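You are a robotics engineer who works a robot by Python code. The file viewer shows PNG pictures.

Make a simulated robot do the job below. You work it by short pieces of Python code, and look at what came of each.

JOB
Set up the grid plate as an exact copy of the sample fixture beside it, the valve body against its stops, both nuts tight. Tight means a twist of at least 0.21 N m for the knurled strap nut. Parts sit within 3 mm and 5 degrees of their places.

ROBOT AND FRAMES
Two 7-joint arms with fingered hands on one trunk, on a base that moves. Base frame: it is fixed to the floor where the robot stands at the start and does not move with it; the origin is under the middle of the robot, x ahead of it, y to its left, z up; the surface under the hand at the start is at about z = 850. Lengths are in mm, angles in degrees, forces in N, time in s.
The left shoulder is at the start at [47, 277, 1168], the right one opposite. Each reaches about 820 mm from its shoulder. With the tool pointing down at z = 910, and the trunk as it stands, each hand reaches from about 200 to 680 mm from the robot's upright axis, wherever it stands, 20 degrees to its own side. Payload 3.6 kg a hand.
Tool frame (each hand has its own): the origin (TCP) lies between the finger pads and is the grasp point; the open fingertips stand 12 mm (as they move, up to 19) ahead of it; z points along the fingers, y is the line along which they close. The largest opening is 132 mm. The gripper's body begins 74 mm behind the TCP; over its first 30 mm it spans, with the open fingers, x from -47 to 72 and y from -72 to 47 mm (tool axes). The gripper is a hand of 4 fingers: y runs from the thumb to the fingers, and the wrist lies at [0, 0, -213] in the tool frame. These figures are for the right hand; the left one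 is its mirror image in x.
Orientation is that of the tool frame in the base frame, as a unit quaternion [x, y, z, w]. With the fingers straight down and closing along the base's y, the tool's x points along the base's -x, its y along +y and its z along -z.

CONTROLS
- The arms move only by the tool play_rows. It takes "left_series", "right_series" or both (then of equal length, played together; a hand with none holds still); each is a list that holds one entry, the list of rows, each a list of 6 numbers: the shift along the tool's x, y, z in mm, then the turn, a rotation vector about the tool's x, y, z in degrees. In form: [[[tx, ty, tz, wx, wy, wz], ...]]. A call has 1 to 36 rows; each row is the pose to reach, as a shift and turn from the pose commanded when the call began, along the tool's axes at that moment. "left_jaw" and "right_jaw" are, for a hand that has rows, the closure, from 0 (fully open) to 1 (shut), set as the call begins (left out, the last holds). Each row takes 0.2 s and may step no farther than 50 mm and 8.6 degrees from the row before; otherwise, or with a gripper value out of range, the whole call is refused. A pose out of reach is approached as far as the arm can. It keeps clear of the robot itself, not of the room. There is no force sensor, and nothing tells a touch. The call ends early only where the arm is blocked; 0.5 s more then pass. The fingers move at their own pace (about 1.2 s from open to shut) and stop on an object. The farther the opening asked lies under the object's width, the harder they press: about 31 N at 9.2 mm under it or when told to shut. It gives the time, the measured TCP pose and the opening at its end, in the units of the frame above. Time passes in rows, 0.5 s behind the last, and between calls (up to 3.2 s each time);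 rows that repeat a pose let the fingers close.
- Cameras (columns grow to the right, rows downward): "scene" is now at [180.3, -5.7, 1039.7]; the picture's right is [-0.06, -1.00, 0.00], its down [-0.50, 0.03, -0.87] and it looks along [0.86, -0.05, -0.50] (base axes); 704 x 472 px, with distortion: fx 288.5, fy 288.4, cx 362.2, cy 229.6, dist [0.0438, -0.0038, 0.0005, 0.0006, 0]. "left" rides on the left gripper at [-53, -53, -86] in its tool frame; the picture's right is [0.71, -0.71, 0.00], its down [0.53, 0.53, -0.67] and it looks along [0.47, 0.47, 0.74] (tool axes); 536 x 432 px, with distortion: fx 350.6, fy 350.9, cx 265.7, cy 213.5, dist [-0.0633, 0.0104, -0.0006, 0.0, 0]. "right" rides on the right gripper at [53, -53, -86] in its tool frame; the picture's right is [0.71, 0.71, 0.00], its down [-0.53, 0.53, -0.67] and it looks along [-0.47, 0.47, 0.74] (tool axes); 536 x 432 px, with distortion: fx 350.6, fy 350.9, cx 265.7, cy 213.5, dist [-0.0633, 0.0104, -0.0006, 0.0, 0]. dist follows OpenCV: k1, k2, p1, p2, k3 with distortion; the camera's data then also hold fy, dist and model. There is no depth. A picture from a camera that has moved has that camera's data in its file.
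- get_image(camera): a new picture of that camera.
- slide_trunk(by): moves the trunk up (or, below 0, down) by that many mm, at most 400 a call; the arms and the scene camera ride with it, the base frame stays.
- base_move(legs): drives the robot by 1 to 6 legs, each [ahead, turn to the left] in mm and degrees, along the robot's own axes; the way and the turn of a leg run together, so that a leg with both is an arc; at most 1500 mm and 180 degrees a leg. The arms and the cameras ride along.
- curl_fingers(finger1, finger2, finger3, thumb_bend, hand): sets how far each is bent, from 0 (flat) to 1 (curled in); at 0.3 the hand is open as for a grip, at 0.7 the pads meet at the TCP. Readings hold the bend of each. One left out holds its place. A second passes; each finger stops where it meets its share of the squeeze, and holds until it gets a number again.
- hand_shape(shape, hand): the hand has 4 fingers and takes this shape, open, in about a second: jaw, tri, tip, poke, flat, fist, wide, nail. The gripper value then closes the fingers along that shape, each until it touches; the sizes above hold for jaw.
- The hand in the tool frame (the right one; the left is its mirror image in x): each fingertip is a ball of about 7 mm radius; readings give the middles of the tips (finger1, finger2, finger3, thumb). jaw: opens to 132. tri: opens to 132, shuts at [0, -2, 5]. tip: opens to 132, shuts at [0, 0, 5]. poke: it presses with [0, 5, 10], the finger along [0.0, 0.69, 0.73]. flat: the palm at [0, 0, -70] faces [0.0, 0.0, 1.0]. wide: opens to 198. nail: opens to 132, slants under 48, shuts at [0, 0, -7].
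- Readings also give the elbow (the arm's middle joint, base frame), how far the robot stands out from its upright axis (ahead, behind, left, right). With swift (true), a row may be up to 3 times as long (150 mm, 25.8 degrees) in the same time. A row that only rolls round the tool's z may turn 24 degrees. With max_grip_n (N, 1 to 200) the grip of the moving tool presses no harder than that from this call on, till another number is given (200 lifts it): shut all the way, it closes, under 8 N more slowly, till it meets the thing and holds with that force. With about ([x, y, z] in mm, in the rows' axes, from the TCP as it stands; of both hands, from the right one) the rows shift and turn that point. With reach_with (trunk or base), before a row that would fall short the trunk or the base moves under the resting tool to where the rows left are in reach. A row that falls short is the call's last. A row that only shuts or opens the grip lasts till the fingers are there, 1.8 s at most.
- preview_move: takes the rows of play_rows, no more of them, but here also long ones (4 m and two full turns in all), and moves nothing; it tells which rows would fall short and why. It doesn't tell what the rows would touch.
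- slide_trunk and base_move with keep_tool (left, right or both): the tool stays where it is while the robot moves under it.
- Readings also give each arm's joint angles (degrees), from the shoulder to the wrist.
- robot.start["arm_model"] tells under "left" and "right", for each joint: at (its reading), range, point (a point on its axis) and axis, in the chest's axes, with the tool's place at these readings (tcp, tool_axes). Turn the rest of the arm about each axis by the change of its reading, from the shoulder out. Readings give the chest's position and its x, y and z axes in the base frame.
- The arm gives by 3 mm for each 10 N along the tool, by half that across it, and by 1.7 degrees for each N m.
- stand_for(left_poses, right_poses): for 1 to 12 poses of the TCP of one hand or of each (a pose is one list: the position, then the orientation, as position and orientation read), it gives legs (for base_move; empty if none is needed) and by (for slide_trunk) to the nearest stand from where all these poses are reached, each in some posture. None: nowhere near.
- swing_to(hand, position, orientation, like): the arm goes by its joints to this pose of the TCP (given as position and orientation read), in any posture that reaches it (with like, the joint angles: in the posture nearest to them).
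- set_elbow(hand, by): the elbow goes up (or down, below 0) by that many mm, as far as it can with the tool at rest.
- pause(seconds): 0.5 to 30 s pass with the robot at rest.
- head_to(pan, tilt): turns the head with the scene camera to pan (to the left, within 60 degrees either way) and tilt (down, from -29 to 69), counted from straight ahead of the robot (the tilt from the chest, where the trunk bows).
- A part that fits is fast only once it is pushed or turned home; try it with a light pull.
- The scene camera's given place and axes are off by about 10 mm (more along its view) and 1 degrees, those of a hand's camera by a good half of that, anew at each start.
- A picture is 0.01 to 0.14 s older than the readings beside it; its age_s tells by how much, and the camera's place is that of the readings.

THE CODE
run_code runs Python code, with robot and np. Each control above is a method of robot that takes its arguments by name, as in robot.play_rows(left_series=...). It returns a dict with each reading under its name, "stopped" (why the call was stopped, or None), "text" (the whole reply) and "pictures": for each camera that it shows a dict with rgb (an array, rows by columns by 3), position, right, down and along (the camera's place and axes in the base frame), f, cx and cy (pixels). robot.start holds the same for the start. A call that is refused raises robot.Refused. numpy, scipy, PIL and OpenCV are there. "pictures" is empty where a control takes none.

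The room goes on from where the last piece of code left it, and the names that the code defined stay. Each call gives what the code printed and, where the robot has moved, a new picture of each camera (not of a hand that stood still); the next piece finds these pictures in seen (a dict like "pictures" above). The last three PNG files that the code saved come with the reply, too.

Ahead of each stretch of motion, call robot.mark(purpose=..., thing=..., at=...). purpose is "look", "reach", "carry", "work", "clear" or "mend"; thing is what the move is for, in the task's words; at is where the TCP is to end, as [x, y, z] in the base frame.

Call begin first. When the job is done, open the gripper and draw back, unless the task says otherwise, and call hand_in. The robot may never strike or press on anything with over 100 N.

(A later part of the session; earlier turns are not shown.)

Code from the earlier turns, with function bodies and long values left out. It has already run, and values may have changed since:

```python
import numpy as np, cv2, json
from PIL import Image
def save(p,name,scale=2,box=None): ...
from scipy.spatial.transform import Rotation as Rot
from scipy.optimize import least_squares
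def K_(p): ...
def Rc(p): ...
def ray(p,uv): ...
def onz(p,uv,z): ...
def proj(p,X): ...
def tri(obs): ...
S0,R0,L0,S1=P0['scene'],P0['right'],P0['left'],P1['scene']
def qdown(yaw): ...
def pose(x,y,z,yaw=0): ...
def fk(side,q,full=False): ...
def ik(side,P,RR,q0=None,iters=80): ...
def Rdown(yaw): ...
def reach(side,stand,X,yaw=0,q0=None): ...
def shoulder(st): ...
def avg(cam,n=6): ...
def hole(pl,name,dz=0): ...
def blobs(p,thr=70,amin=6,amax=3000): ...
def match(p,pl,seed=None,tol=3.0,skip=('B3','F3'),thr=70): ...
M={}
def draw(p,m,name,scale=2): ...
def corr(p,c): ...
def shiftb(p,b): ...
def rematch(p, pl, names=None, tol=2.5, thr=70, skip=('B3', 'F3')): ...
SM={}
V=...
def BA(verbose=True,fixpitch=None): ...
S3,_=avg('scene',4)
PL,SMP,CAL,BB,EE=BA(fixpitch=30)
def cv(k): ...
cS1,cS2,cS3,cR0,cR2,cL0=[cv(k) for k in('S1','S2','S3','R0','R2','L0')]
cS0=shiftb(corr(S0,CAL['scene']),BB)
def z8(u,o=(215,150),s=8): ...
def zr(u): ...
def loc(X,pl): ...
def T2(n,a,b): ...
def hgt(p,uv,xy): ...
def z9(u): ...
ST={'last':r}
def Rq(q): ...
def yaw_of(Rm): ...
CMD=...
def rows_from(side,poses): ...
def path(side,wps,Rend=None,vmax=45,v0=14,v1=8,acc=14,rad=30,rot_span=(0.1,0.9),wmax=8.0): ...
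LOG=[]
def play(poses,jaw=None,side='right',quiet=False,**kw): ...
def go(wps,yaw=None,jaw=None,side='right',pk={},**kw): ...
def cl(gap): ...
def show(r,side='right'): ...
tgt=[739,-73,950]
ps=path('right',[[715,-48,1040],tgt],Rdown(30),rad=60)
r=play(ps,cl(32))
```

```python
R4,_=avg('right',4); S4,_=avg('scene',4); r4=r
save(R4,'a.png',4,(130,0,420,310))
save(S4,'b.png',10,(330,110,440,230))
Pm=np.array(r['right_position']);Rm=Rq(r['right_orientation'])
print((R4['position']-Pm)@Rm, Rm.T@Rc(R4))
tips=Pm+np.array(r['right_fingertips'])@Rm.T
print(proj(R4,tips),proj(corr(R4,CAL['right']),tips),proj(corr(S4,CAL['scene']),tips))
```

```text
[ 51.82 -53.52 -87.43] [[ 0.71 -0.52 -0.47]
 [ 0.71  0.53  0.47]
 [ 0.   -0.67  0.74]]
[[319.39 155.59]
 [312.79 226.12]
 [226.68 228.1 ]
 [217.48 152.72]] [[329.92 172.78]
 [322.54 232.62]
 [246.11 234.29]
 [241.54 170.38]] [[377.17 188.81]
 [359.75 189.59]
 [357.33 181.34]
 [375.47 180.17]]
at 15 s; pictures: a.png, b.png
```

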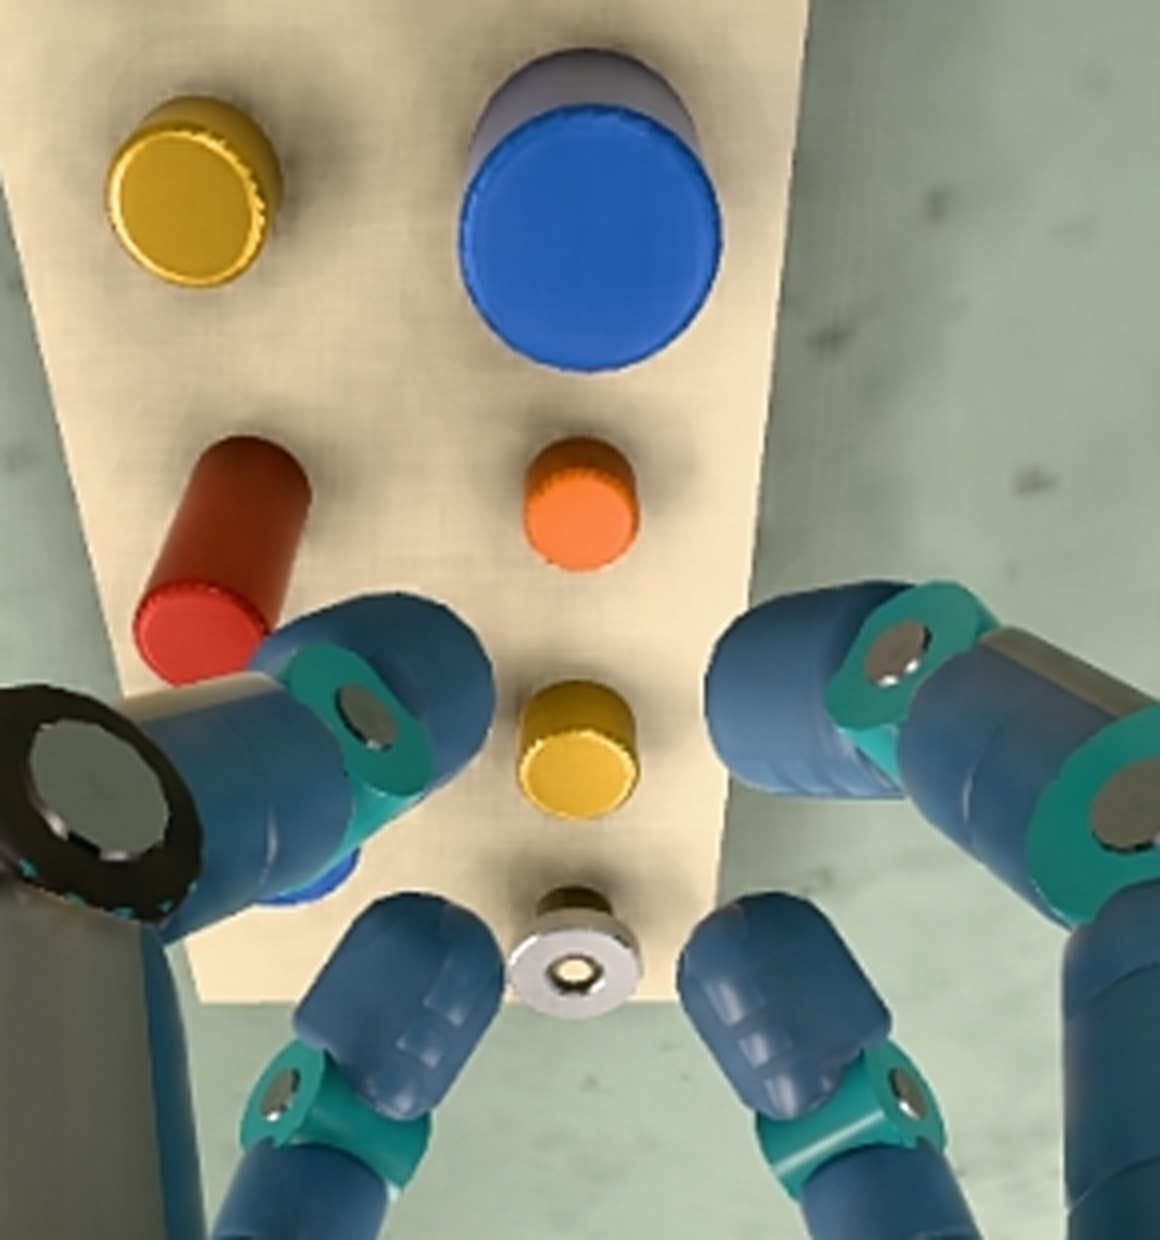

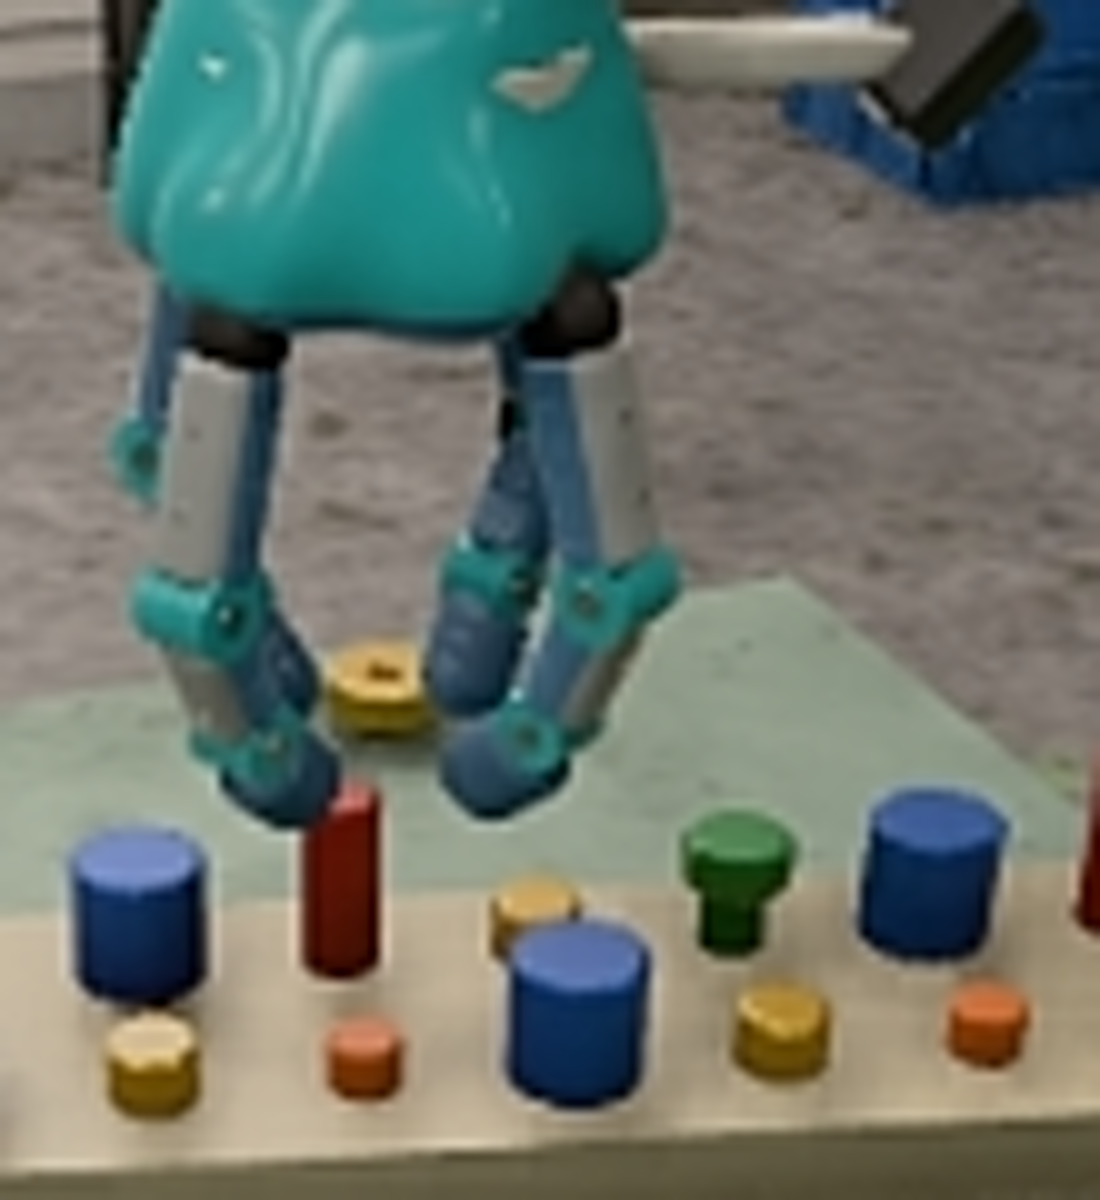

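```python
# nominal camera in tool frame
Rct=np.array([[.7071,-.5270,-.4714],[.7071,.5270,.4714],[0,-.6667,.7454]]); u_,s_,vt_=np.linalg.svd(Rct); Rct=u_@vt_
print((Rq(robot.start['right_orientation']).T@Rc(R0)).round(4).tolist(),(Rm.T@Rc(R4)).round(4).tolist())
TOOLCAM=dict(R4); TOOLCAM['position']=np.array([53.,-53,-86]); TOOLCAM['right'],TOOLCAM['down'],TOOLCAM['along']=Rct[:,0],Rct[:,1],Rct[:,2]
tipX=np.array([[22.6,0,5.1],[0,22.6,5.1],[-22.6,0,5.1],[0,-22.9,5.1]]); tipU=np.array([(328.4,173.9),(318.9,242.6),(235.6,242.4),(230.4,170.6)])
s=least_squares(lambda c:np.r_[(proj(corr(TOOLCAM,c),tipX)-tipU).ravel()/1.0,(c[3:]-[-.41,0,0])/.25],np.zeros(6)); print(s.x,s.fun)
TIPS=[(tipX,tipU,1.5)]
def BA(verbose=True,sp=0.8,sr=0.12,zp=(874,3)):
    keys=list(V)
    def unpack(x):
        return np.r_[x[:4],30],np.r_[x[5:7],x[2],x[7],30],{'scene':x[8:14],'right':x[14:20],'left':x[20:26]},x[26:29],{k:x[29+6*i:35+6*i] for i,k in enumerate(keys)}
    def f(x,rep=False):
        pl,sm,C,b,E=unpack(x); out=[]
        for k,(cam,p,st) in V.items():
            q=corr(corr(p,C[cam]),E[k]); q=shiftb(q,b) if st==0 else q
            rr=[]
            for plx,mm in((pl,M.get(k)),(sm,SM.get(k))):
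                if mm: rr.append((proj(q,[hole(plx,n) for n in mm])-np.array([mm[n][:2] for n in mm])).ravel())
            rr=np.concatenate(rr)
            if rep: print(k,len(rr)//2,'rms',rr.std().round(2),E[k])
            out+=[rr/0.15,E[k][:3]/sp,E[k][3:]/sr]
        for X,U,sg in TIPS:
            e=(proj(corr(TOOLCAM,C['right']),X)-U).ravel(); out.append(e/sg)
            if rep: print('tips',e)
        out+=[C['scene'][:3]/[6,6,12],C['scene'][3:]/1,C['right'][:3]/[4,4,7],C['right'][3:]/.6,C['left'][:3]/[4,4,7],C['left'][3:]/.6,b/[3,3,.3],[x[4]-30,(pl[2]-zp[0])/zp[1]]]
        return np.concatenate(out)
    x0=np.r_[490,258,874,.5,30,527,568,.5,np.zeros(21+6*len(keys))]
    s=least_squares(f,x0)
    pl,sm,C,b,E=unpack(s.x); sd=np.sqrt(np.diag(np.linalg.inv(s.jac.T@s.jac)))
    if verbose: f(s.x,True); print('plate',pl,sd[:4],'\nsample',sm,'\n',C,'\nsd right',sd[14:20],'base',b)
    return pl,sm,C,b,E
PL,SMP,CAL,BB,EE=BA()
cS1,cS2,cS3,cR0,cR2,cL0=[cv(k) for k in('S1','S2','S3','R0','R2','L0')]; cS0=shiftb(corr(S0,CAL['scene']),BB)
cR4=corr(R4,CAL['right'])
def z4(u): return z8(u,(130,0),4)
for n,a,b in [('or1',(553,422),(581,519)),('gold1',(362,421),(579,772)),('blue2',(747,342),(591,237)),('red1',(532,203),(200,633)),('w1',(168,421),(575,972)),('gold3',(707,292),(187,202))]:
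    print(n,tri([(cS3,z9(a)),(cR4,z4(b))]))
```

```text
[[0.7069, -0.5278, -0.471], [0.7073, 0.526, 0.4722], [-0.0015, -0.6669, 0.7451]] [[0.7068, -0.5245, -0.4747], [0.7074, 0.5279, 0.47], [0.0041, -0.668, 0.7442]]
[-4.54 -4.4  -5.5  -0.29  0.03 -0.14] [ 0.93 -0.5   0.12 -0.89 -0.01 -0.86 -1.01  1.96  0.46  0.11 -0.57]
S1 28 rms 0.06 [0.12 0.13 0.05 0.03 0.   0.07]
R0 18 rms 0.05 [-0.21 -0.17  0.03  0.01 -0.02 -0.03]
L0 13 rms 0.04 [-0.17  0.11  0.14 -0.01  0.   -0.01]
S2 40 rms 0.06 [ 0.04 -0.36  0.83  0.04  0.05 -0.07]
R2 42 rms 0.06 [-0.16 -0.43 -0.83 -0.03  0.03  0.01]
S3 11 rms 0.03 [-0.1   0.26 -0.86 -0.07 -0.06 -0.01]
tips [ 0.1   0.72 -1.12 -1.42  0.48 -1.85  0.6   2.52]
plate [488.99 262.71 872.63   1.14  30.  ] [0.91 0.97 1.16 0.22] 
sample [522.97 573.4  872.63   1.09  30.  ] 
 {'scene': array([ 3.26,  1.42,  4.96, -0.18, -0.54, -0.6 ]), 'right': array([-5.51, -4.58, -8.27, -0.41,  0.42, -0.5 ]), 'left': array([-4.12,  2.83, 10.39, -0.15,  0.02, -0.36])} 
sd right [0.43 0.35 1.3  0.1  0.17 0.17] base [ 2.03 -1.13  0.03]
or1 (array([740.83, -66.43, 877.79]), [1.5, 1.5])
gold1 (array([750.43, -27.51, 880.56]), [1.4, 1.4])
blue2 (array([ 730.87, -106.11,  894.84]), [2.2, 2.2])
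red1 (array([784.52, -77.54, 904.75]), [1.5, 1.5])
w1 (array([760.29,  11.3 , 883.17]), [1.1, 1.1])
gold3 (array([ 774.32, -116.54,  880.4 ]), [2.2, 2.2])
at 15 s; pictures: none, as the robot has not moved
```

```python
from scipy.ndimage import map_coordinates, gaussian_filter
from scipy.spatial import ConvexHull
TH=np.linspace(0,2*np.pi,72,endpoint=False)
def cyl_pts(c,prof,ax=None):
    # prof: list of (r,z) rings; c: origin; ax: rotation matrix
    P=np.concatenate([np.c_[r_*np.cos(TH),r_*np.sin(TH),np.full(len(TH),z_)] for r_,z_ in prof])
    return (P if ax is None else P@ax.T)+np.array(c)
def hull_eq(p,X):
    uv=proj(p,X); h=ConvexHull(uv); return uv[h.vertices],h.equations
def sdist(p,X,E):
    _,eq=hull_eq(p,X); return (E@eq[:,:2].T+eq[:,2]).max(1)
def edges(p,X,w=4,step=2.0,mask=None,minc=12,feat=None):
    poly,_=hull_eq(p,X); poly=np.r_[poly,poly[:1]]
    s=np.r_[0,np.cumsum(np.linalg.norm(np.diff(poly,axis=0),axis=1))]; t=np.arange(0,s[-1],step)
    f=lambda t:np.c_[np.interp(t%s[-1],s,poly[:,0]),np.interp(t%s[-1],s,poly[:,1])]
    Q=f(t); Tn=f(t+1)-f(t-1); N=np.c_[Tn[:,1],-Tn[:,0]]; N/=np.linalg.norm(N,axis=1,keepdims=True)
    im=p['rgb'].astype(float) if feat is None else feat
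    o=np.arange(-w-1,w+1.01,0.25); out=[]
    for q,n in zip(Q,N):
        if mask is not None and not mask(q): continue
        L=q+o[:,None]*n
        if L.min()<1 or L[:,0].max()>im.shape[1]-2 or L[:,1].max()>im.shape[0]-2: continue
        v=np.stack([map_coordinates(im[...,c],[L[:,1],L[:,0]],order=1) for c in range(im.shape[2])],1)
        g=np.linalg.norm(v[8:]-v[:-8],axis=1); oo=o[4:-4]
        j=g.argmax()
        if g[j]<minc or j in(0,len(g)-1): continue
        a,b=max(0,j-4),min(len(g),j+5); ww=np.clip(g[a:b]-0.6*g[j],0,None)
        out.append(q+n*(ww@oo[a:b]/ww.sum()))
    return np.array(out).reshape(-1,2)
def chroma(p):
    im=p['rgb'].astype(float); return 255*im/(im.sum(2,keepdims=True)+60)*1.5
def overlay(p,items,name,box,scale=5,pts=None):
    im=cv2.resize(p['rgb'][box[1]:box[3],box[0]:box[2]],None,fx=scale,fy=scale,interpolation=cv2.INTER_CUBIC).copy()
    tf=lambda uv:((np.array(uv).reshape(-1,2)-box[:2]+.5)*scale-.5)
    for X in items:
        poly,_=hull_eq(p,X); cv2.polylines(im,[(tf(poly)*16).astype(np.int32)],True,(0,255,0),1,cv2.LINE_AA,4)
    if pts is not None:
        for u in tf(pts): cv2.circle(im,(int(round(u[0])),int(round(u[1]))),2,(255,0,255),-1)
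    Image.fromarray(im).save(name)
def prof(r_,h,ch=0.7): return [(r_,0),(r_,h-ch),(r_-ch,h)]
def rackpos(rk,i,j):
    a=np.radians(rk[3]); u=j*rk[4]; v=-(i-2)*40
    return np.array([rk[0]+u*np.cos(a)-v*np.sin(a),rk[1]+u*np.sin(a)+v*np.cos(a),rk[2]])
RP={'w1':(0,0),'gold1':(1,0),'or1':(2,0),'blue2':(3,0),'gold2':(4,0),'or2':(5,0),'w2':(6,0),'blue1':(1,1),'red1':(2,1),'gold3':(3,1),'green':(4,1),'blue3':(5,1),'red2':(6,1)}
x=np.array([740,-67,869,-15,45, 7,10, 8,12, 13.5,26, 7,37.])
idx={'or':5,'go':7,'bl':9,'re':11}
def models(x,names): return {n:cyl_pts(rackpos(x,*RP[n]),prof(*x[idx[n[:2]]:idx[n[:2]]+2])) for n in names}
nm=['or1','gold1','gold3','blue2','red1']
for w in (6,4,2):
    Es={n:edges(cR4,X,w,feat=chroma(R4),mask=(lambda q:not(q[1]>160 and q[0]>188)) if n=='red1' else None) for n,X in models(x,nm).items()}
    s=least_squares(lambda x:np.concatenate([sdist(cR4,X,Es[n]) for n,X in models(x,nm).items()]),x,loss='soft_l1',f_scale=0.4); x=s.x; print(x,np.median(np.abs(s.fun)))
overlay(cR4,list(models(x,nm).values()),'a.png',(140,0,330,220),6,np.concatenate(list(Es.values())))
```

```text
[739.81 -68.53 870.53 -14.29  43.99   7.3    9.88   8.63  11.37  13.35  25.47   7.58  36.9 ] 0.2016627180292403
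[739.81 -68.59 870.73 -14.29  43.94   7.31   9.75   8.69  11.07  13.38  25.31   7.58  36.98] 0.16215058128452142
[739.8  -68.6  870.88 -14.25  43.98   7.33   9.56   8.81  11.    13.4   25.12   7.62  37.05] 0.12495065223359347
at 15 s; pictures: a.png
```

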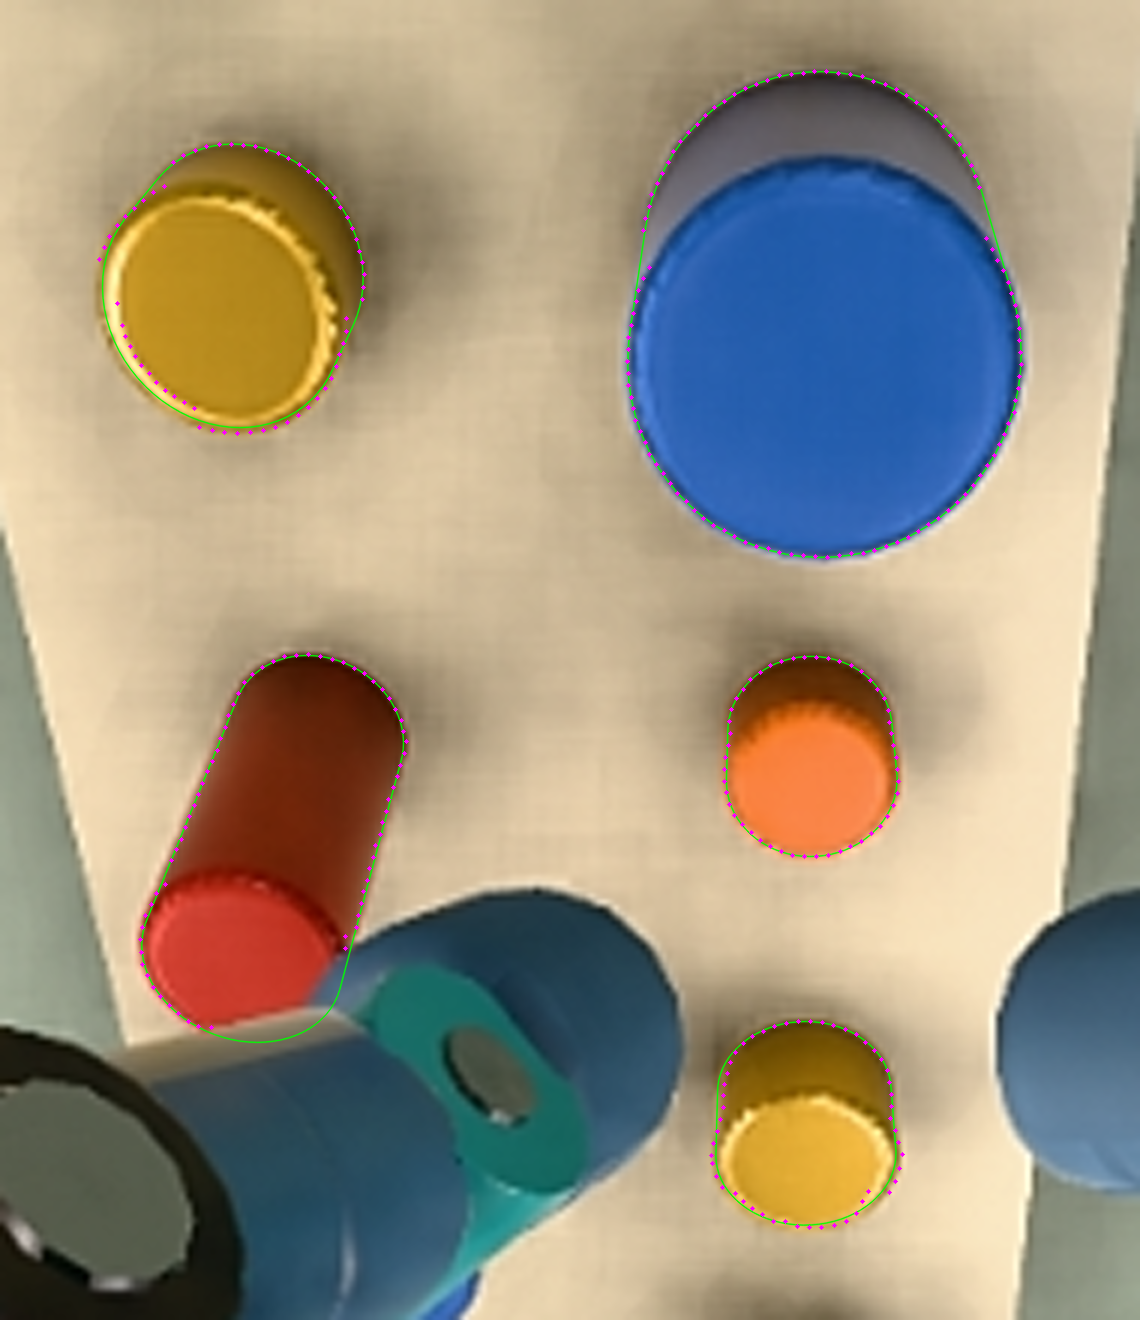

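```python
def camtcp(p):
    Rt=Rc(p)@Rct.T; return np.array(p['position'])-Rt@np.array([53.,-53,-86]),Rt
Pc,Rt=camtcp(R4); print(Pc,CMD['right'][0],yaw_of(Rt))
RK=x[:5].copy(); DIM={'or':(7.3,9.5),'go':(8.8,11),'bl':(13.4,25.1),'re':(7.6,37)}
d=rackpos(RK,2,0)+[0,0,13.5]-Pc; print(d)
tgt=CMD['right'][0]+d
robot.mark(purpose="reach", thing="orange plug", at=tgt.tolist())
r=go([tgt+[0,0,35],tgt],pk=dict(vmax=25,v1=4,acc=5)); show(r)
R5,_=avg('right',3); S5,_=avg('scene',3); print(camtcp(R5)[0]-tgt,camtcp(r['pictures']['right'])[0]-tgt)
save(R5,'a.png',5,(170,100,390,300)); save(S5,'b.png',12,(330,165,410,240))
```

```text
[738.5  -73.5  953.05] [739. -73. 950.] [-0.15 -0.02 29.99]
[  1.3    4.9  -68.67]
t16.5 n5 stop=None pos[737.8 -67.3 885.4] err[-2.5   0.8   4.07] rot[-0.11 -0.03  0.13] gap33.1
[[21.5, -0.2, 5.4], [0.7, 21.4, 5.0], [-20.9, -0.2, 4.6], [0.2, -23.4, 4.8]] [0.61, 0.61, 0.62, 0.6] [41.8, 71.0, -67.5, 92.1, 77.0, -63.7, -57.7]
Traceback (most recent call last):
  File "code20", line 10, in <module>
    R5,_=avg('right',3); S5,_=avg('scene',3); print(camtcp(R5)[0]-tgt,camtcp(r['pictures']['right'])[0]-tgt)
                                                                             ~~~~~~~~~~~~~^^^^^^^^^
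KeyError: 'right'
at 16 s; pictures: scene, right
```

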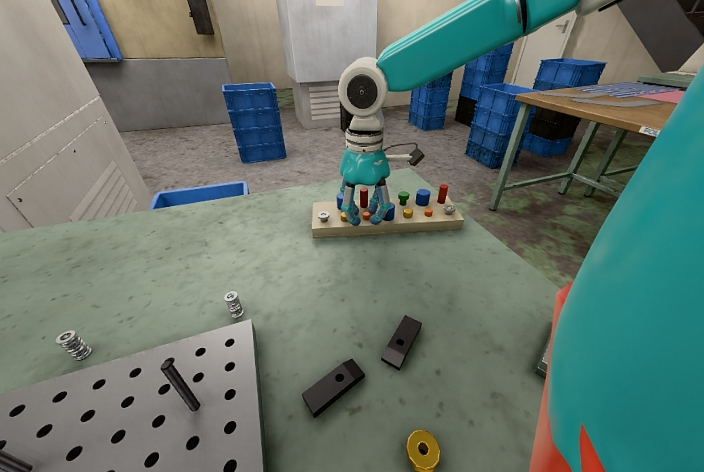

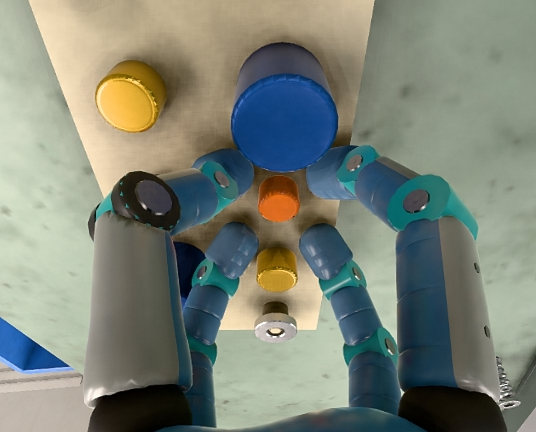

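```python
print(camtcp(R5)[0]-tgt, yaw_of(camtcp(R5)[1]))
cR5=corr(R5,CAL['right'])
def fitrack(p,rk,nm,masks={},ws=(6,3,2),free_dim=False):
    def mod(x): return {n:cyl_pts(rackpos(np.r_[x[:4],rk[4]],*RP[n]),prof(*DIM[n[:2]])) for n in nm}
    x=np.array(rk[:4],float); ft=chroma(p)
    for w in ws:
        Es={n:edges(p,X,w,feat=ft,mask=masks.get(n)) for n,X in mod(x).items()}
        s=least_squares(lambda x:np.concatenate([sdist(p,X,Es[n]) for n,X in mod(x).items()]),x,loss='soft_l1',f_scale=0.3); x=s.x
    print('rack',x,'med',np.median(np.abs(s.fun)).round(2))
    return np.r_[x,rk[4]],list(mod(x).values()),np.concatenate(list(Es.values()))
rk5,ms,E=fitrack(cR5,RK,['or1','gold1','gold3','blue2'])
overlay(cR5,ms,'a.png',(85,30,380,350),4,E)
Pc,Rt=camtcp(R5); print('plug base in tool',(rackpos(rk5,2,0)-Pc)@Rt, rackpos(rk5,2,0)-Pc)
save(S5,'b.png',12,(330,165,410,240))
```

```text
[-1.96  1.3   4.88] [-0.01 -0.03 30.01]
rack [737.98 -67.97 871.82 -14.21] med 0.33
plug base in tool [ 0.91 -0.83 14.39] [ -0.36  -1.17 -14.39]
at 16 s; pictures: a.png, b.png
```

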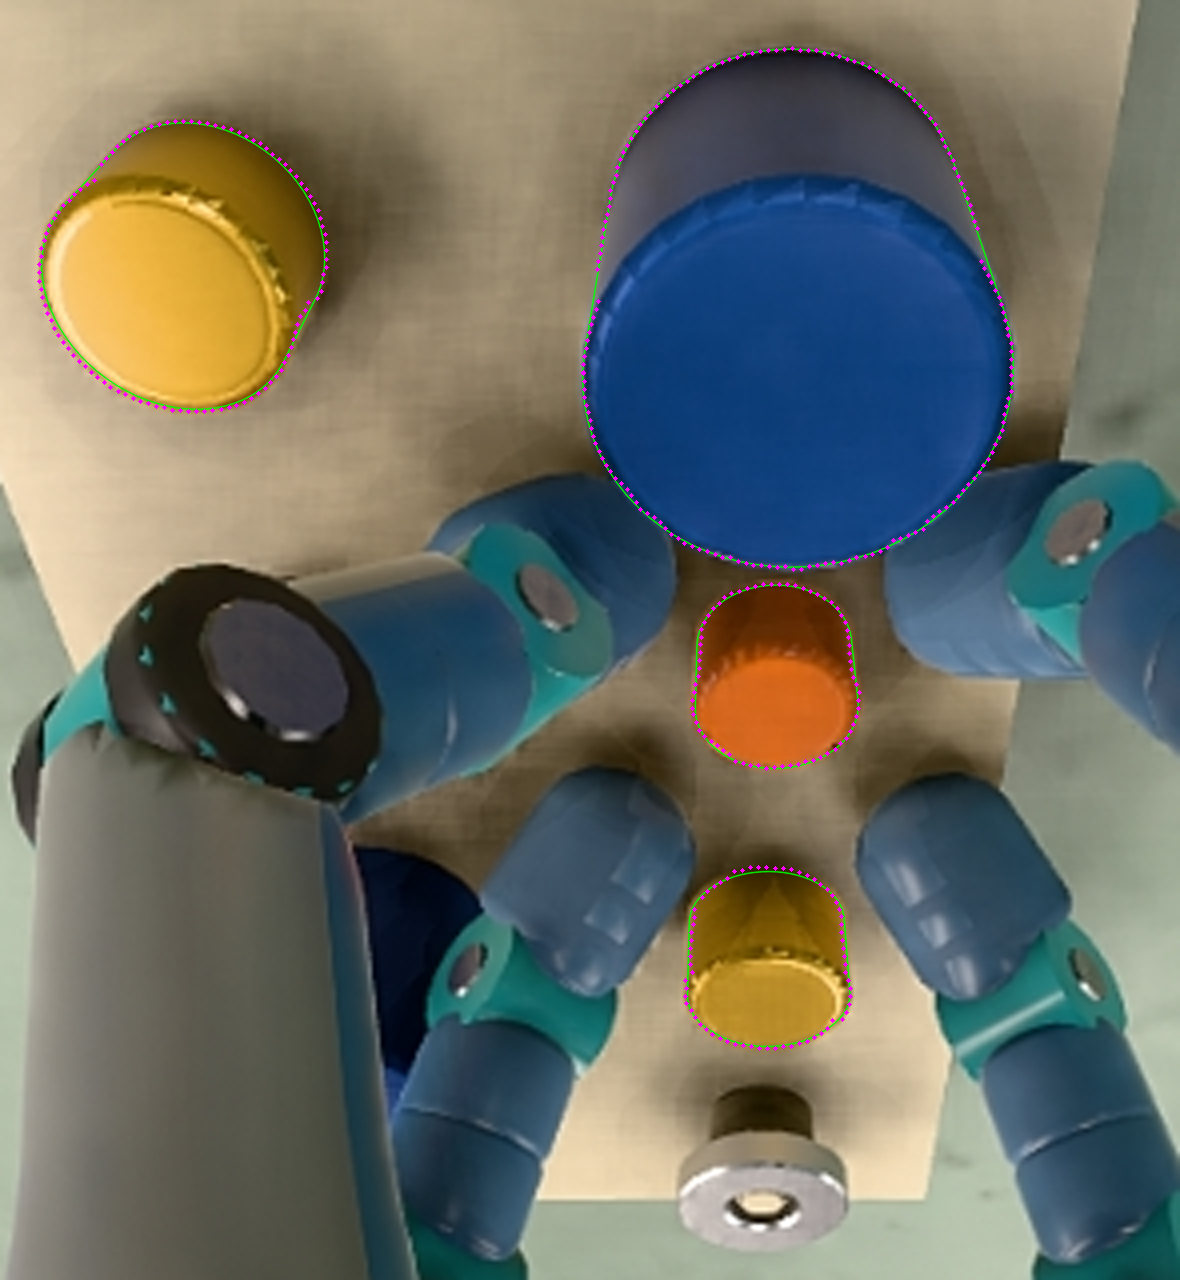

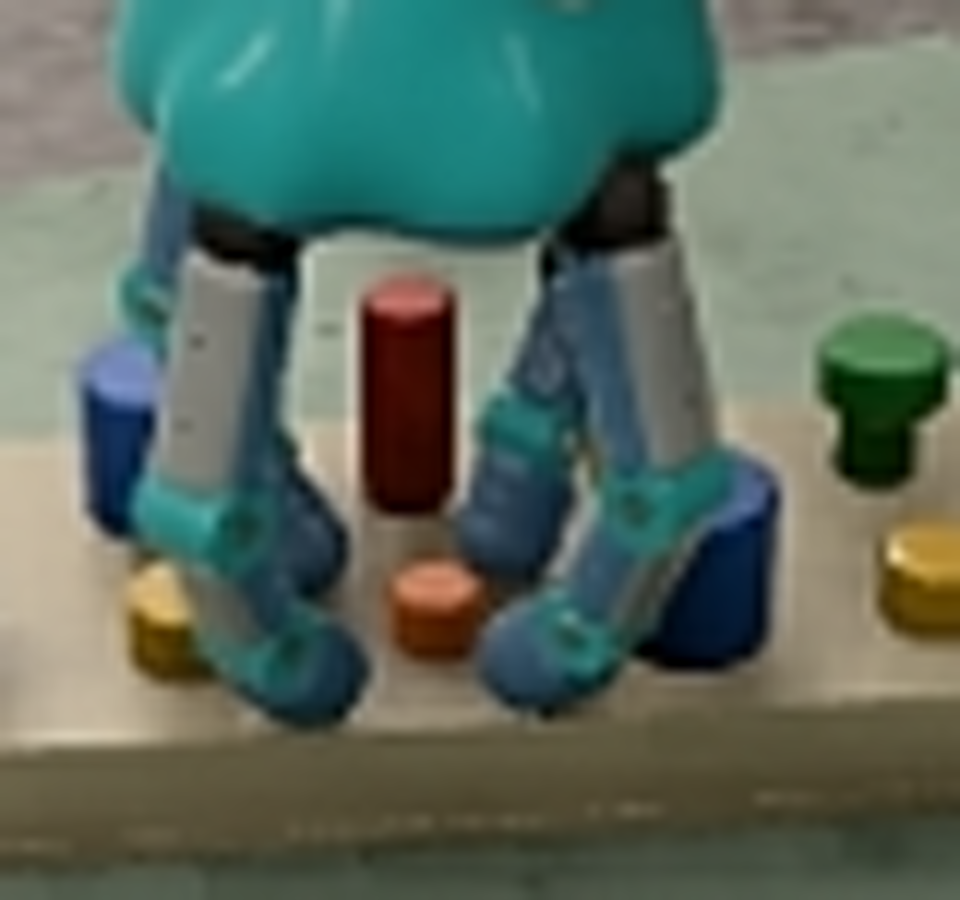

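```python
tipX2=tipX*[1.05,1.05,1]; TIPS=[(tipX2,tipU,1.5)]
PL,SMP,CAL,BB,EE=BA()
cR5=corr(R5,CAL['right']); rk5,ms,E=fitrack(cR5,rk5,['or1','gold1','gold3','blue2'])
Pc,Rt=camtcp(R5); d=rackpos(rk5,2,0)-Pc; print('plug base in tool',d@Rt,d)
```

```text
S1 28 rms 0.06 [-0.11  0.08 -0.01  0.02  0.01  0.05]
R0 18 rms 0.05 [-0.35 -0.13  0.17  0.02 -0.03 -0.02]
L0 13 rms 0.04 [-0.11  0.12  0.09 -0.01 -0.01 -0.01]
S2 40 rms 0.06 [-0.02 -0.2   0.7   0.03  0.04 -0.04]
R2 42 rms 0.06 [-0.17 -0.24 -0.42 -0.04  0.02  0.02]
S3 11 rms 0.03 [ 0.2   0.11 -0.68 -0.06 -0.05 -0.01]
tips [ 1.06 -0.15 -0.1  -0.9  -0.01 -1.06 -0.6   2.01]
plate [489.26 260.77 875.22   0.84  30.  ] [0.91 0.98 1.16 0.22] 
sample [524.86 571.3  875.22   0.79  30.  ] 
 {'scene': array([ 4.  , -0.35,  2.95, -0.17, -0.3 , -0.44]), 'right': array([ -5.25,  -4.64, -12.  ,  -0.41,   0.22,  -0.29]), 'left': array([-2.66,  3.08,  7.04, -0.14, -0.13, -0.13])} 
sd right [0.44 0.35 1.3  0.1  0.17 0.17] base [ 1.64 -0.29  0.02]
rack [737.49 -70.42 874.57 -14.49] med 0.34
plug base in tool [ 2.55 -2.71 11.64] [ -0.85  -3.62 -11.64]
at 16 s; pictures: none, as the robot has not moved
```

```python
def here(side='right'): return CMD[side][0].copy()
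def hold(n=1,jaw=None,side='right',**kw): return play([(here(side),CMD[side][1])]*n,jaw,side,**kw)
p=here()+[-0.8,-3.5,1.0]
robot.mark(purpose="reach", thing="orange plug", at=p.tolist())
r=play([(p,CMD['right'][1])])
r=hold(1,1.0,max_grip_n=15); show(r)
R6,_=avg('right',3); save(R6,'a.png',5,(170,100,390,300))
robot.mark(purpose="carry", thing="orange plug", at=(p+[0,0,45]).tolist())
r=go([p+[0,0,45]],pk=dict(vmax=16,v0=4,v1=10,acc=3)); show(r)
R7,_=avg('right',3); S7,_=avg('scene',3); save(R7,'b.png',5,(170,100,390,300)); save(S7,'c.png',12,(330,165,410,240))
```

```text
t17.3 n1 stop=None pos[739.  -69.8 886.4] err[-0.5   1.8   4.07] rot[ 0.03 -0.11  0.27] gap31.0
t18.2 n1 stop=None pos[739.  -70.1 886.6] err[-0.5   1.5   4.27] rot[ 0.09 -0.33  0.13] gap9.0
[[13.6, -0.6, 5.6], [0.4, 12.4, 6.0], [-13.0, -1.0, 6.8], [0.4, -14.0, 5.8]] [0.65, 0.66, 0.66, 0.67] [41.5, 71.6, -67.3, 92.6, 77.1, -63.4, -57.9]
t19.6 n5 stop=None pos[737.9 -73.1 928.7] err[-1.6  -1.5   1.37] rot[-0.08 -0.14  0.13] gap9.3
[[13.1, -1.0, 5.2], [-0.4, 11.0, 6.2], [-9.4, -0.5, 4.8], [0.3, -10.6, 5.4]] [0.66, 0.68, 0.69, 0.67] [43.5, 76.0, -65.3, 97.9, 79.8, -67.2, -56.8]
at 20 s; pictures: scene, right, a.png, b.png, c.png
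```

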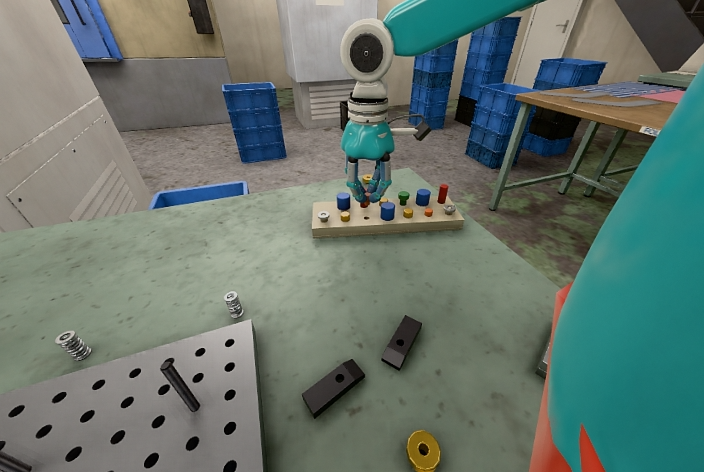

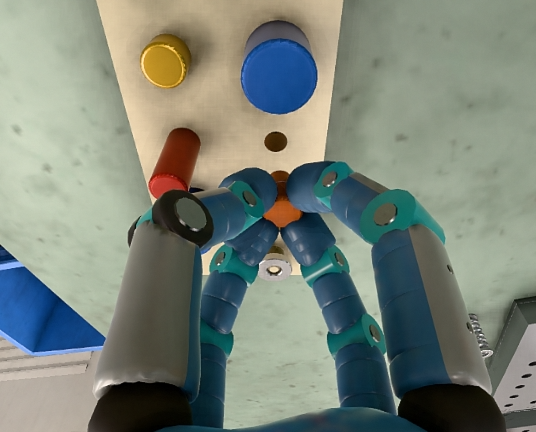

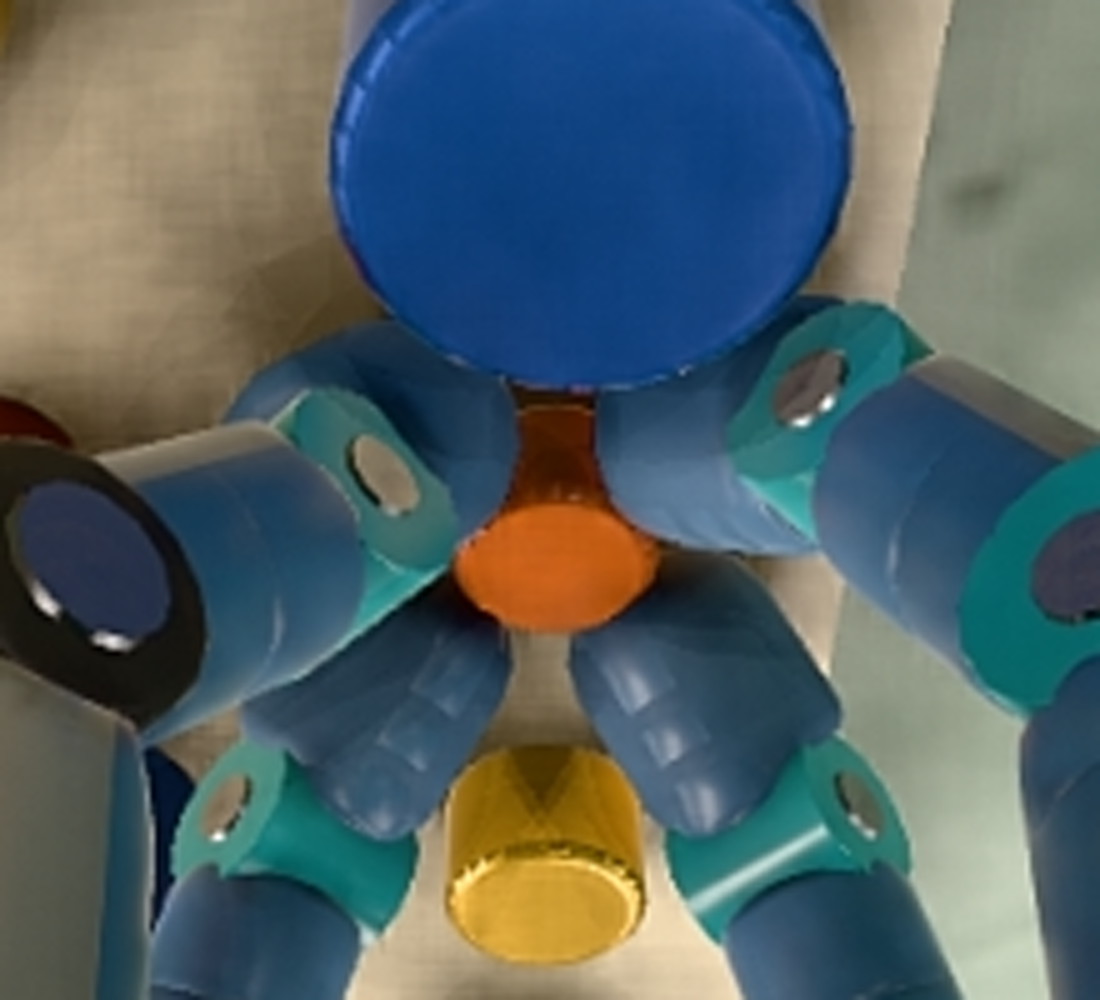

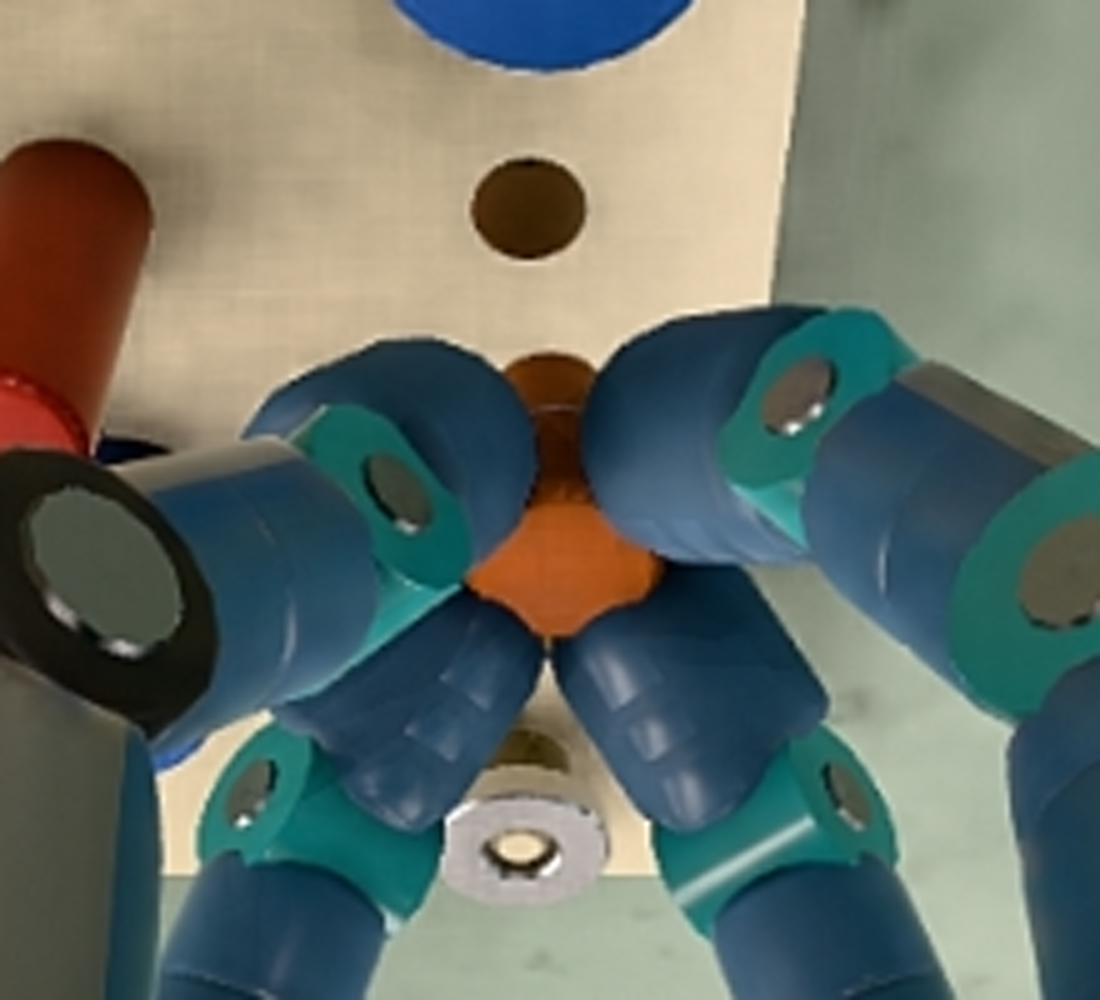

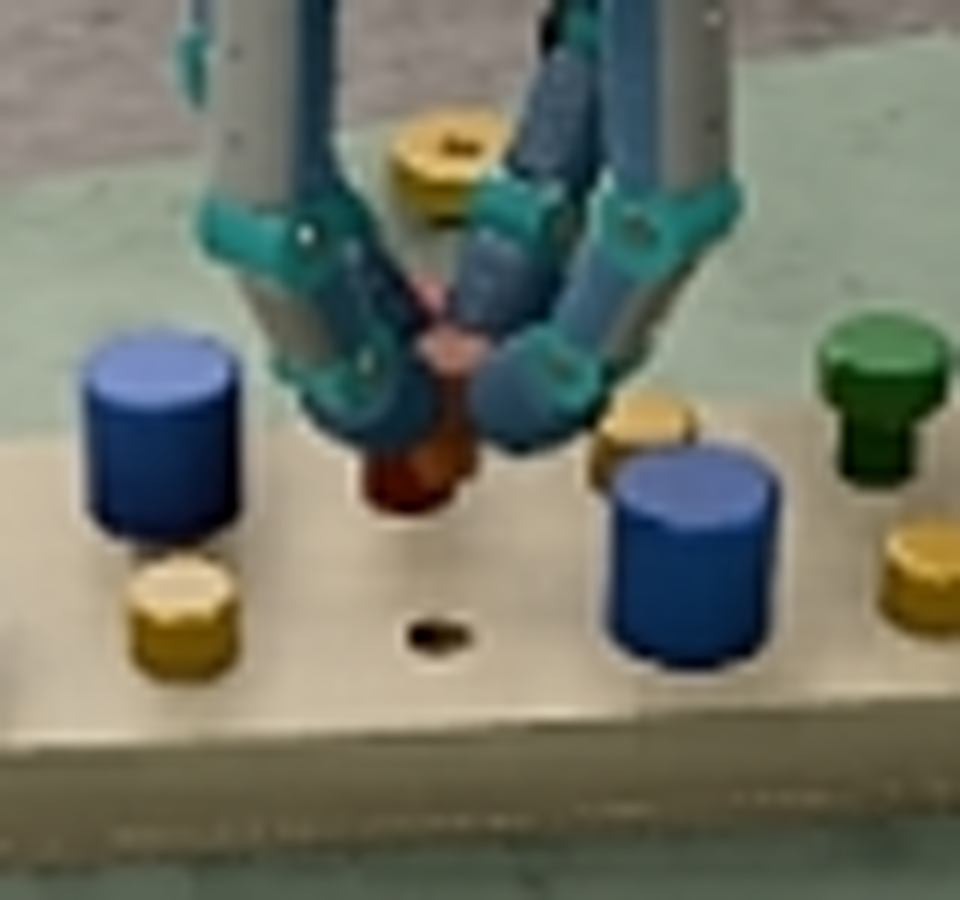

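```python
def toolcam(p):
    q=dict(TOOLCAM); q['rgb']=p['rgb']; return corr(q,CAL['right'])
cR7=corr(R7,CAL['right']); rk7,ms,E=fitrack(cR7,rk5,['gold3','blue2','red1'],{'red1':lambda q:q[1]<185})
Pc,Rt=camtcp(R7); d=rackpos(rk7,2,0)-Pc; print('hole in tool',d@Rt,'camtcp-cmd',Pc-here())
B=blobs(R7,110); print(B)
h=onz(cR7,[(275.4,141.2)],rk7[2]); print('hole',(h-Pc)@Rt, 'dia',np.linalg.norm(onz(cR7,(264.0,141.2),rk7[2])-onz(cR7,(286.8,141.2),rk7[2])))
b=blobs(S3,60); 
for n in ('G4','G3','F2'):
    X=hole(PL,n); uv=proj(cS3,cyl_pts(X,[(5,0)])); a=cv2.contourArea(uv.astype(np.float32)); print(n,'dia',10*np.sqrt(M['S3'][n][2]/a) if n in M['S3'] else None)
tc=toolcam(R7)
items=[cyl_pts([0,0,12],[(7,0),(7,-8.5),(6.3,-9.2)]),cyl_pts([0,0,12],[(4.5,0),(4.5,12)])]
overlay(tc,items,'a.png',(245,155,320,240),14)
overlay(toolcam(R6),items[:1],'b.png',(245,155,320,240),14)
```

```text
rack [737.16 -70.62 873.07 -14.41] med 0.14
hole in tool [-0.5   0.22 55.14] camtcp-cmd [-2.87  0.44  0.88]
[[275.3  141.28 357.34]
 [526.08 375.47  27.86]
 [519.55 386.28  20.95]
 [513.55 396.08  17.82]
 [508.12 404.87  17.88]]
hole [-0.33  0.13 55.14] dia 10.897641132197776
G4 dia 9.979071072728104
G3 dia 9.990481509366795
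F2 dia 10.06525496646704
at 20 s; pictures: a.png, b.png
```

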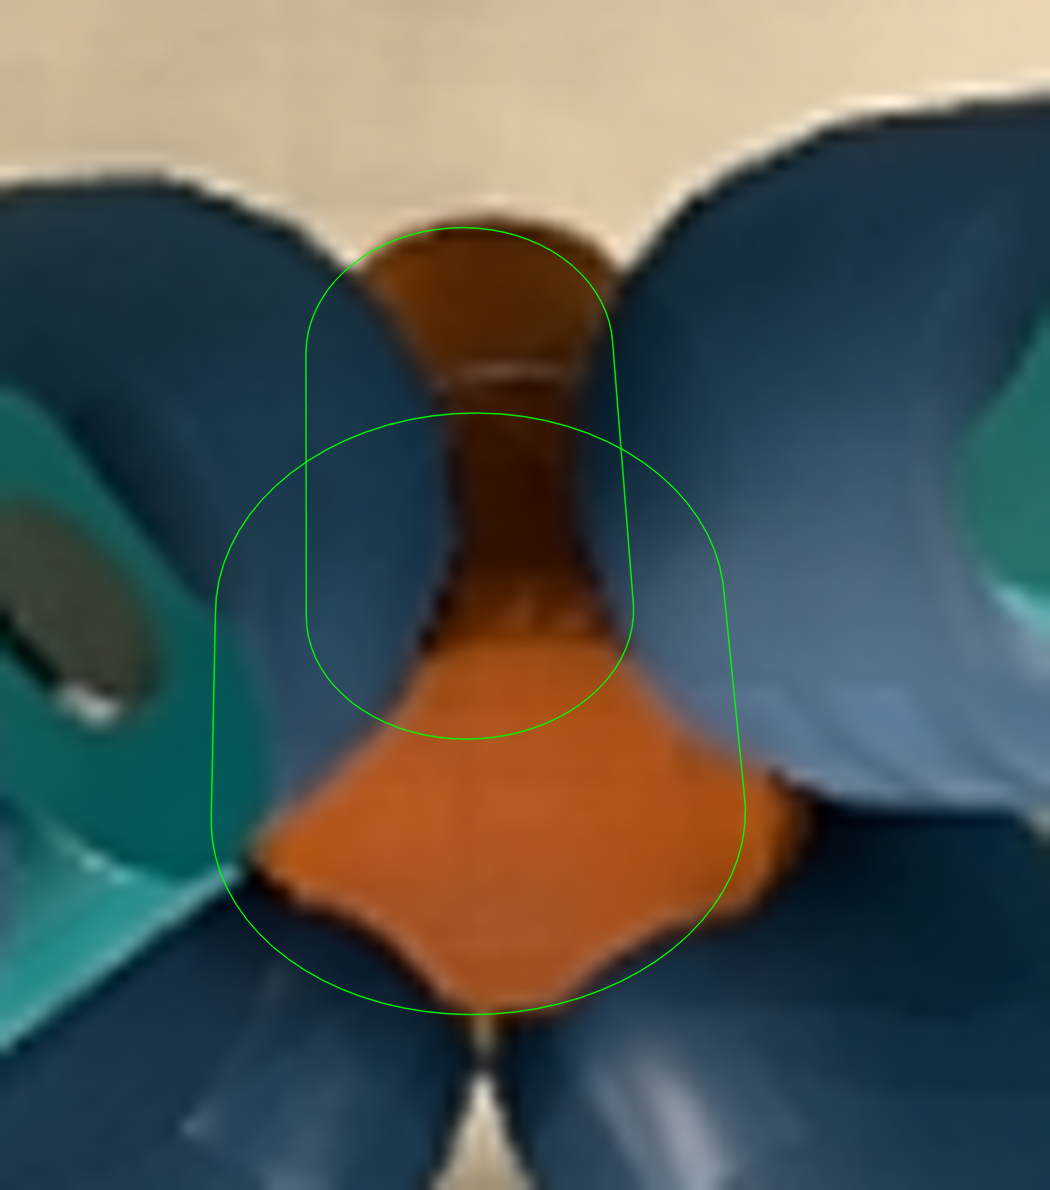

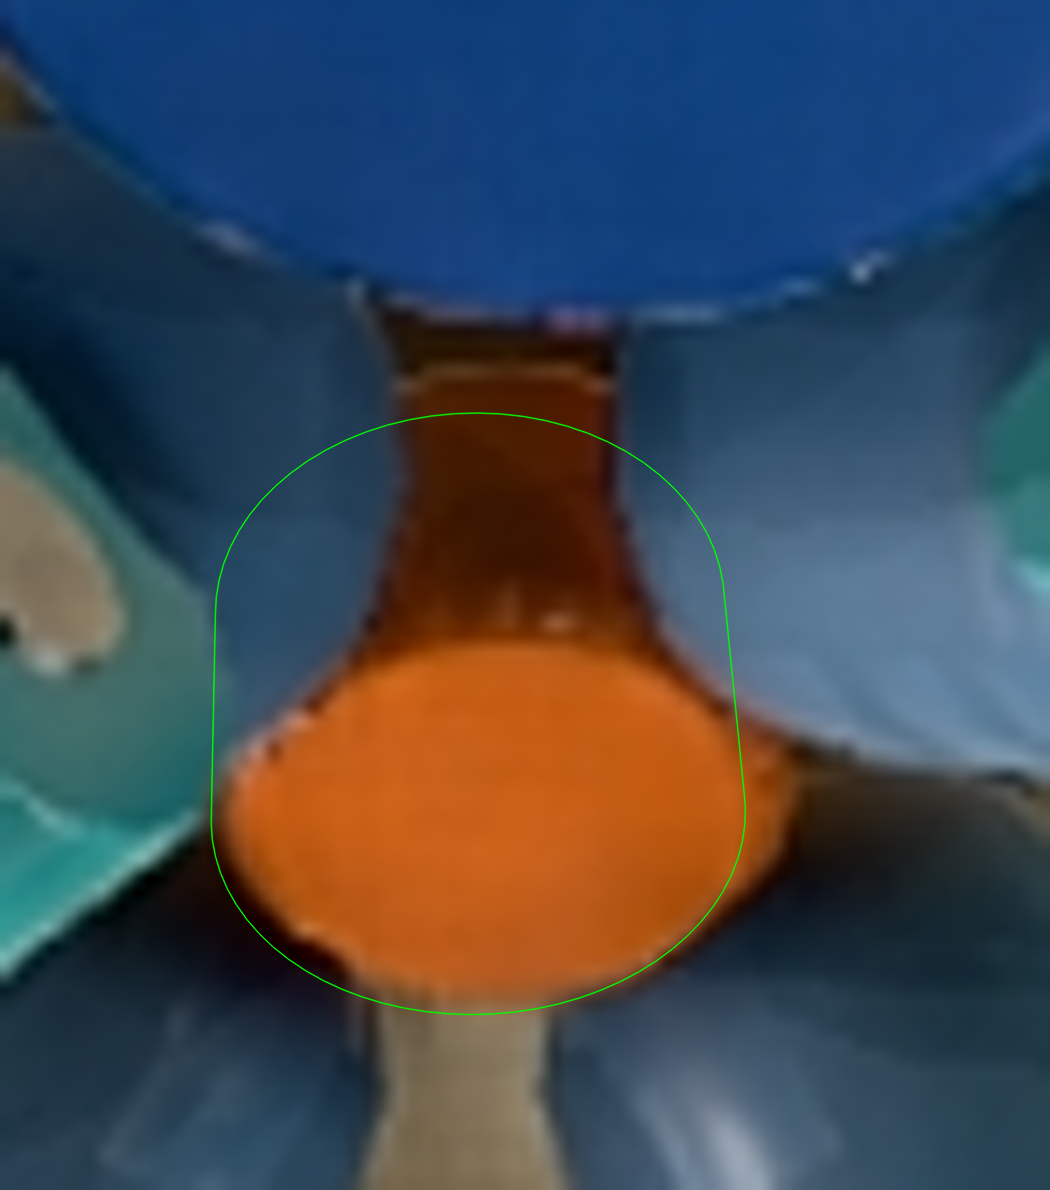

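```python
OFF=np.array([-1.7,0,1.5])   # measured minus commanded, free air
tgt=hole(PL,'E2',24+14)-OFF
robot.mark(purpose="carry", thing="orange plug to E2", at=tgt.tolist())
robot.head_to(pan=-30,tilt=48)
ps=path('right',[here()+[-10,10,75],[tgt[0],tgt[1],1005],tgt],Rdown(PL[3]),rad=45,rot_span=(.15,.75),v1=6,acc=10)
print(robot.preview_move(right_series=[rows_from('right',ps)])['text'])
r=play(ps); show(r)
R8,_=avg('right',3); S8,_=avg('scene',3); save(R8,'a.png',2.5); save(S8,'b.png',2)
```

```text
every row is in reach
right fingertips at the last pose, as now bent (base frame): [[447.0, 230.0, 907.0], [460.0, 241.0, 907.0], [469.0, 230.0, 907.0], [460.0, 219.0, 907.0]]
t24.3 n15 stop=None pos[459.8 229.2 912.9] err[-1.61 -1.13  1.18] rot[ 0.12 -0.11  0.19] gap0.0
[[6.6, 0.0, 4.4], [-0.1, 5.9, 5.4], [-5.7, 0.7, 4.2], [-0.6, -6.1, 5.8]] [0.7, 0.7, 0.71, 0.7] [58.2, 23.1, -78.0, 104.4, 59.8, -87.3, 31.2]
at 24 s; pictures: scene, right, a.png, b.png
```

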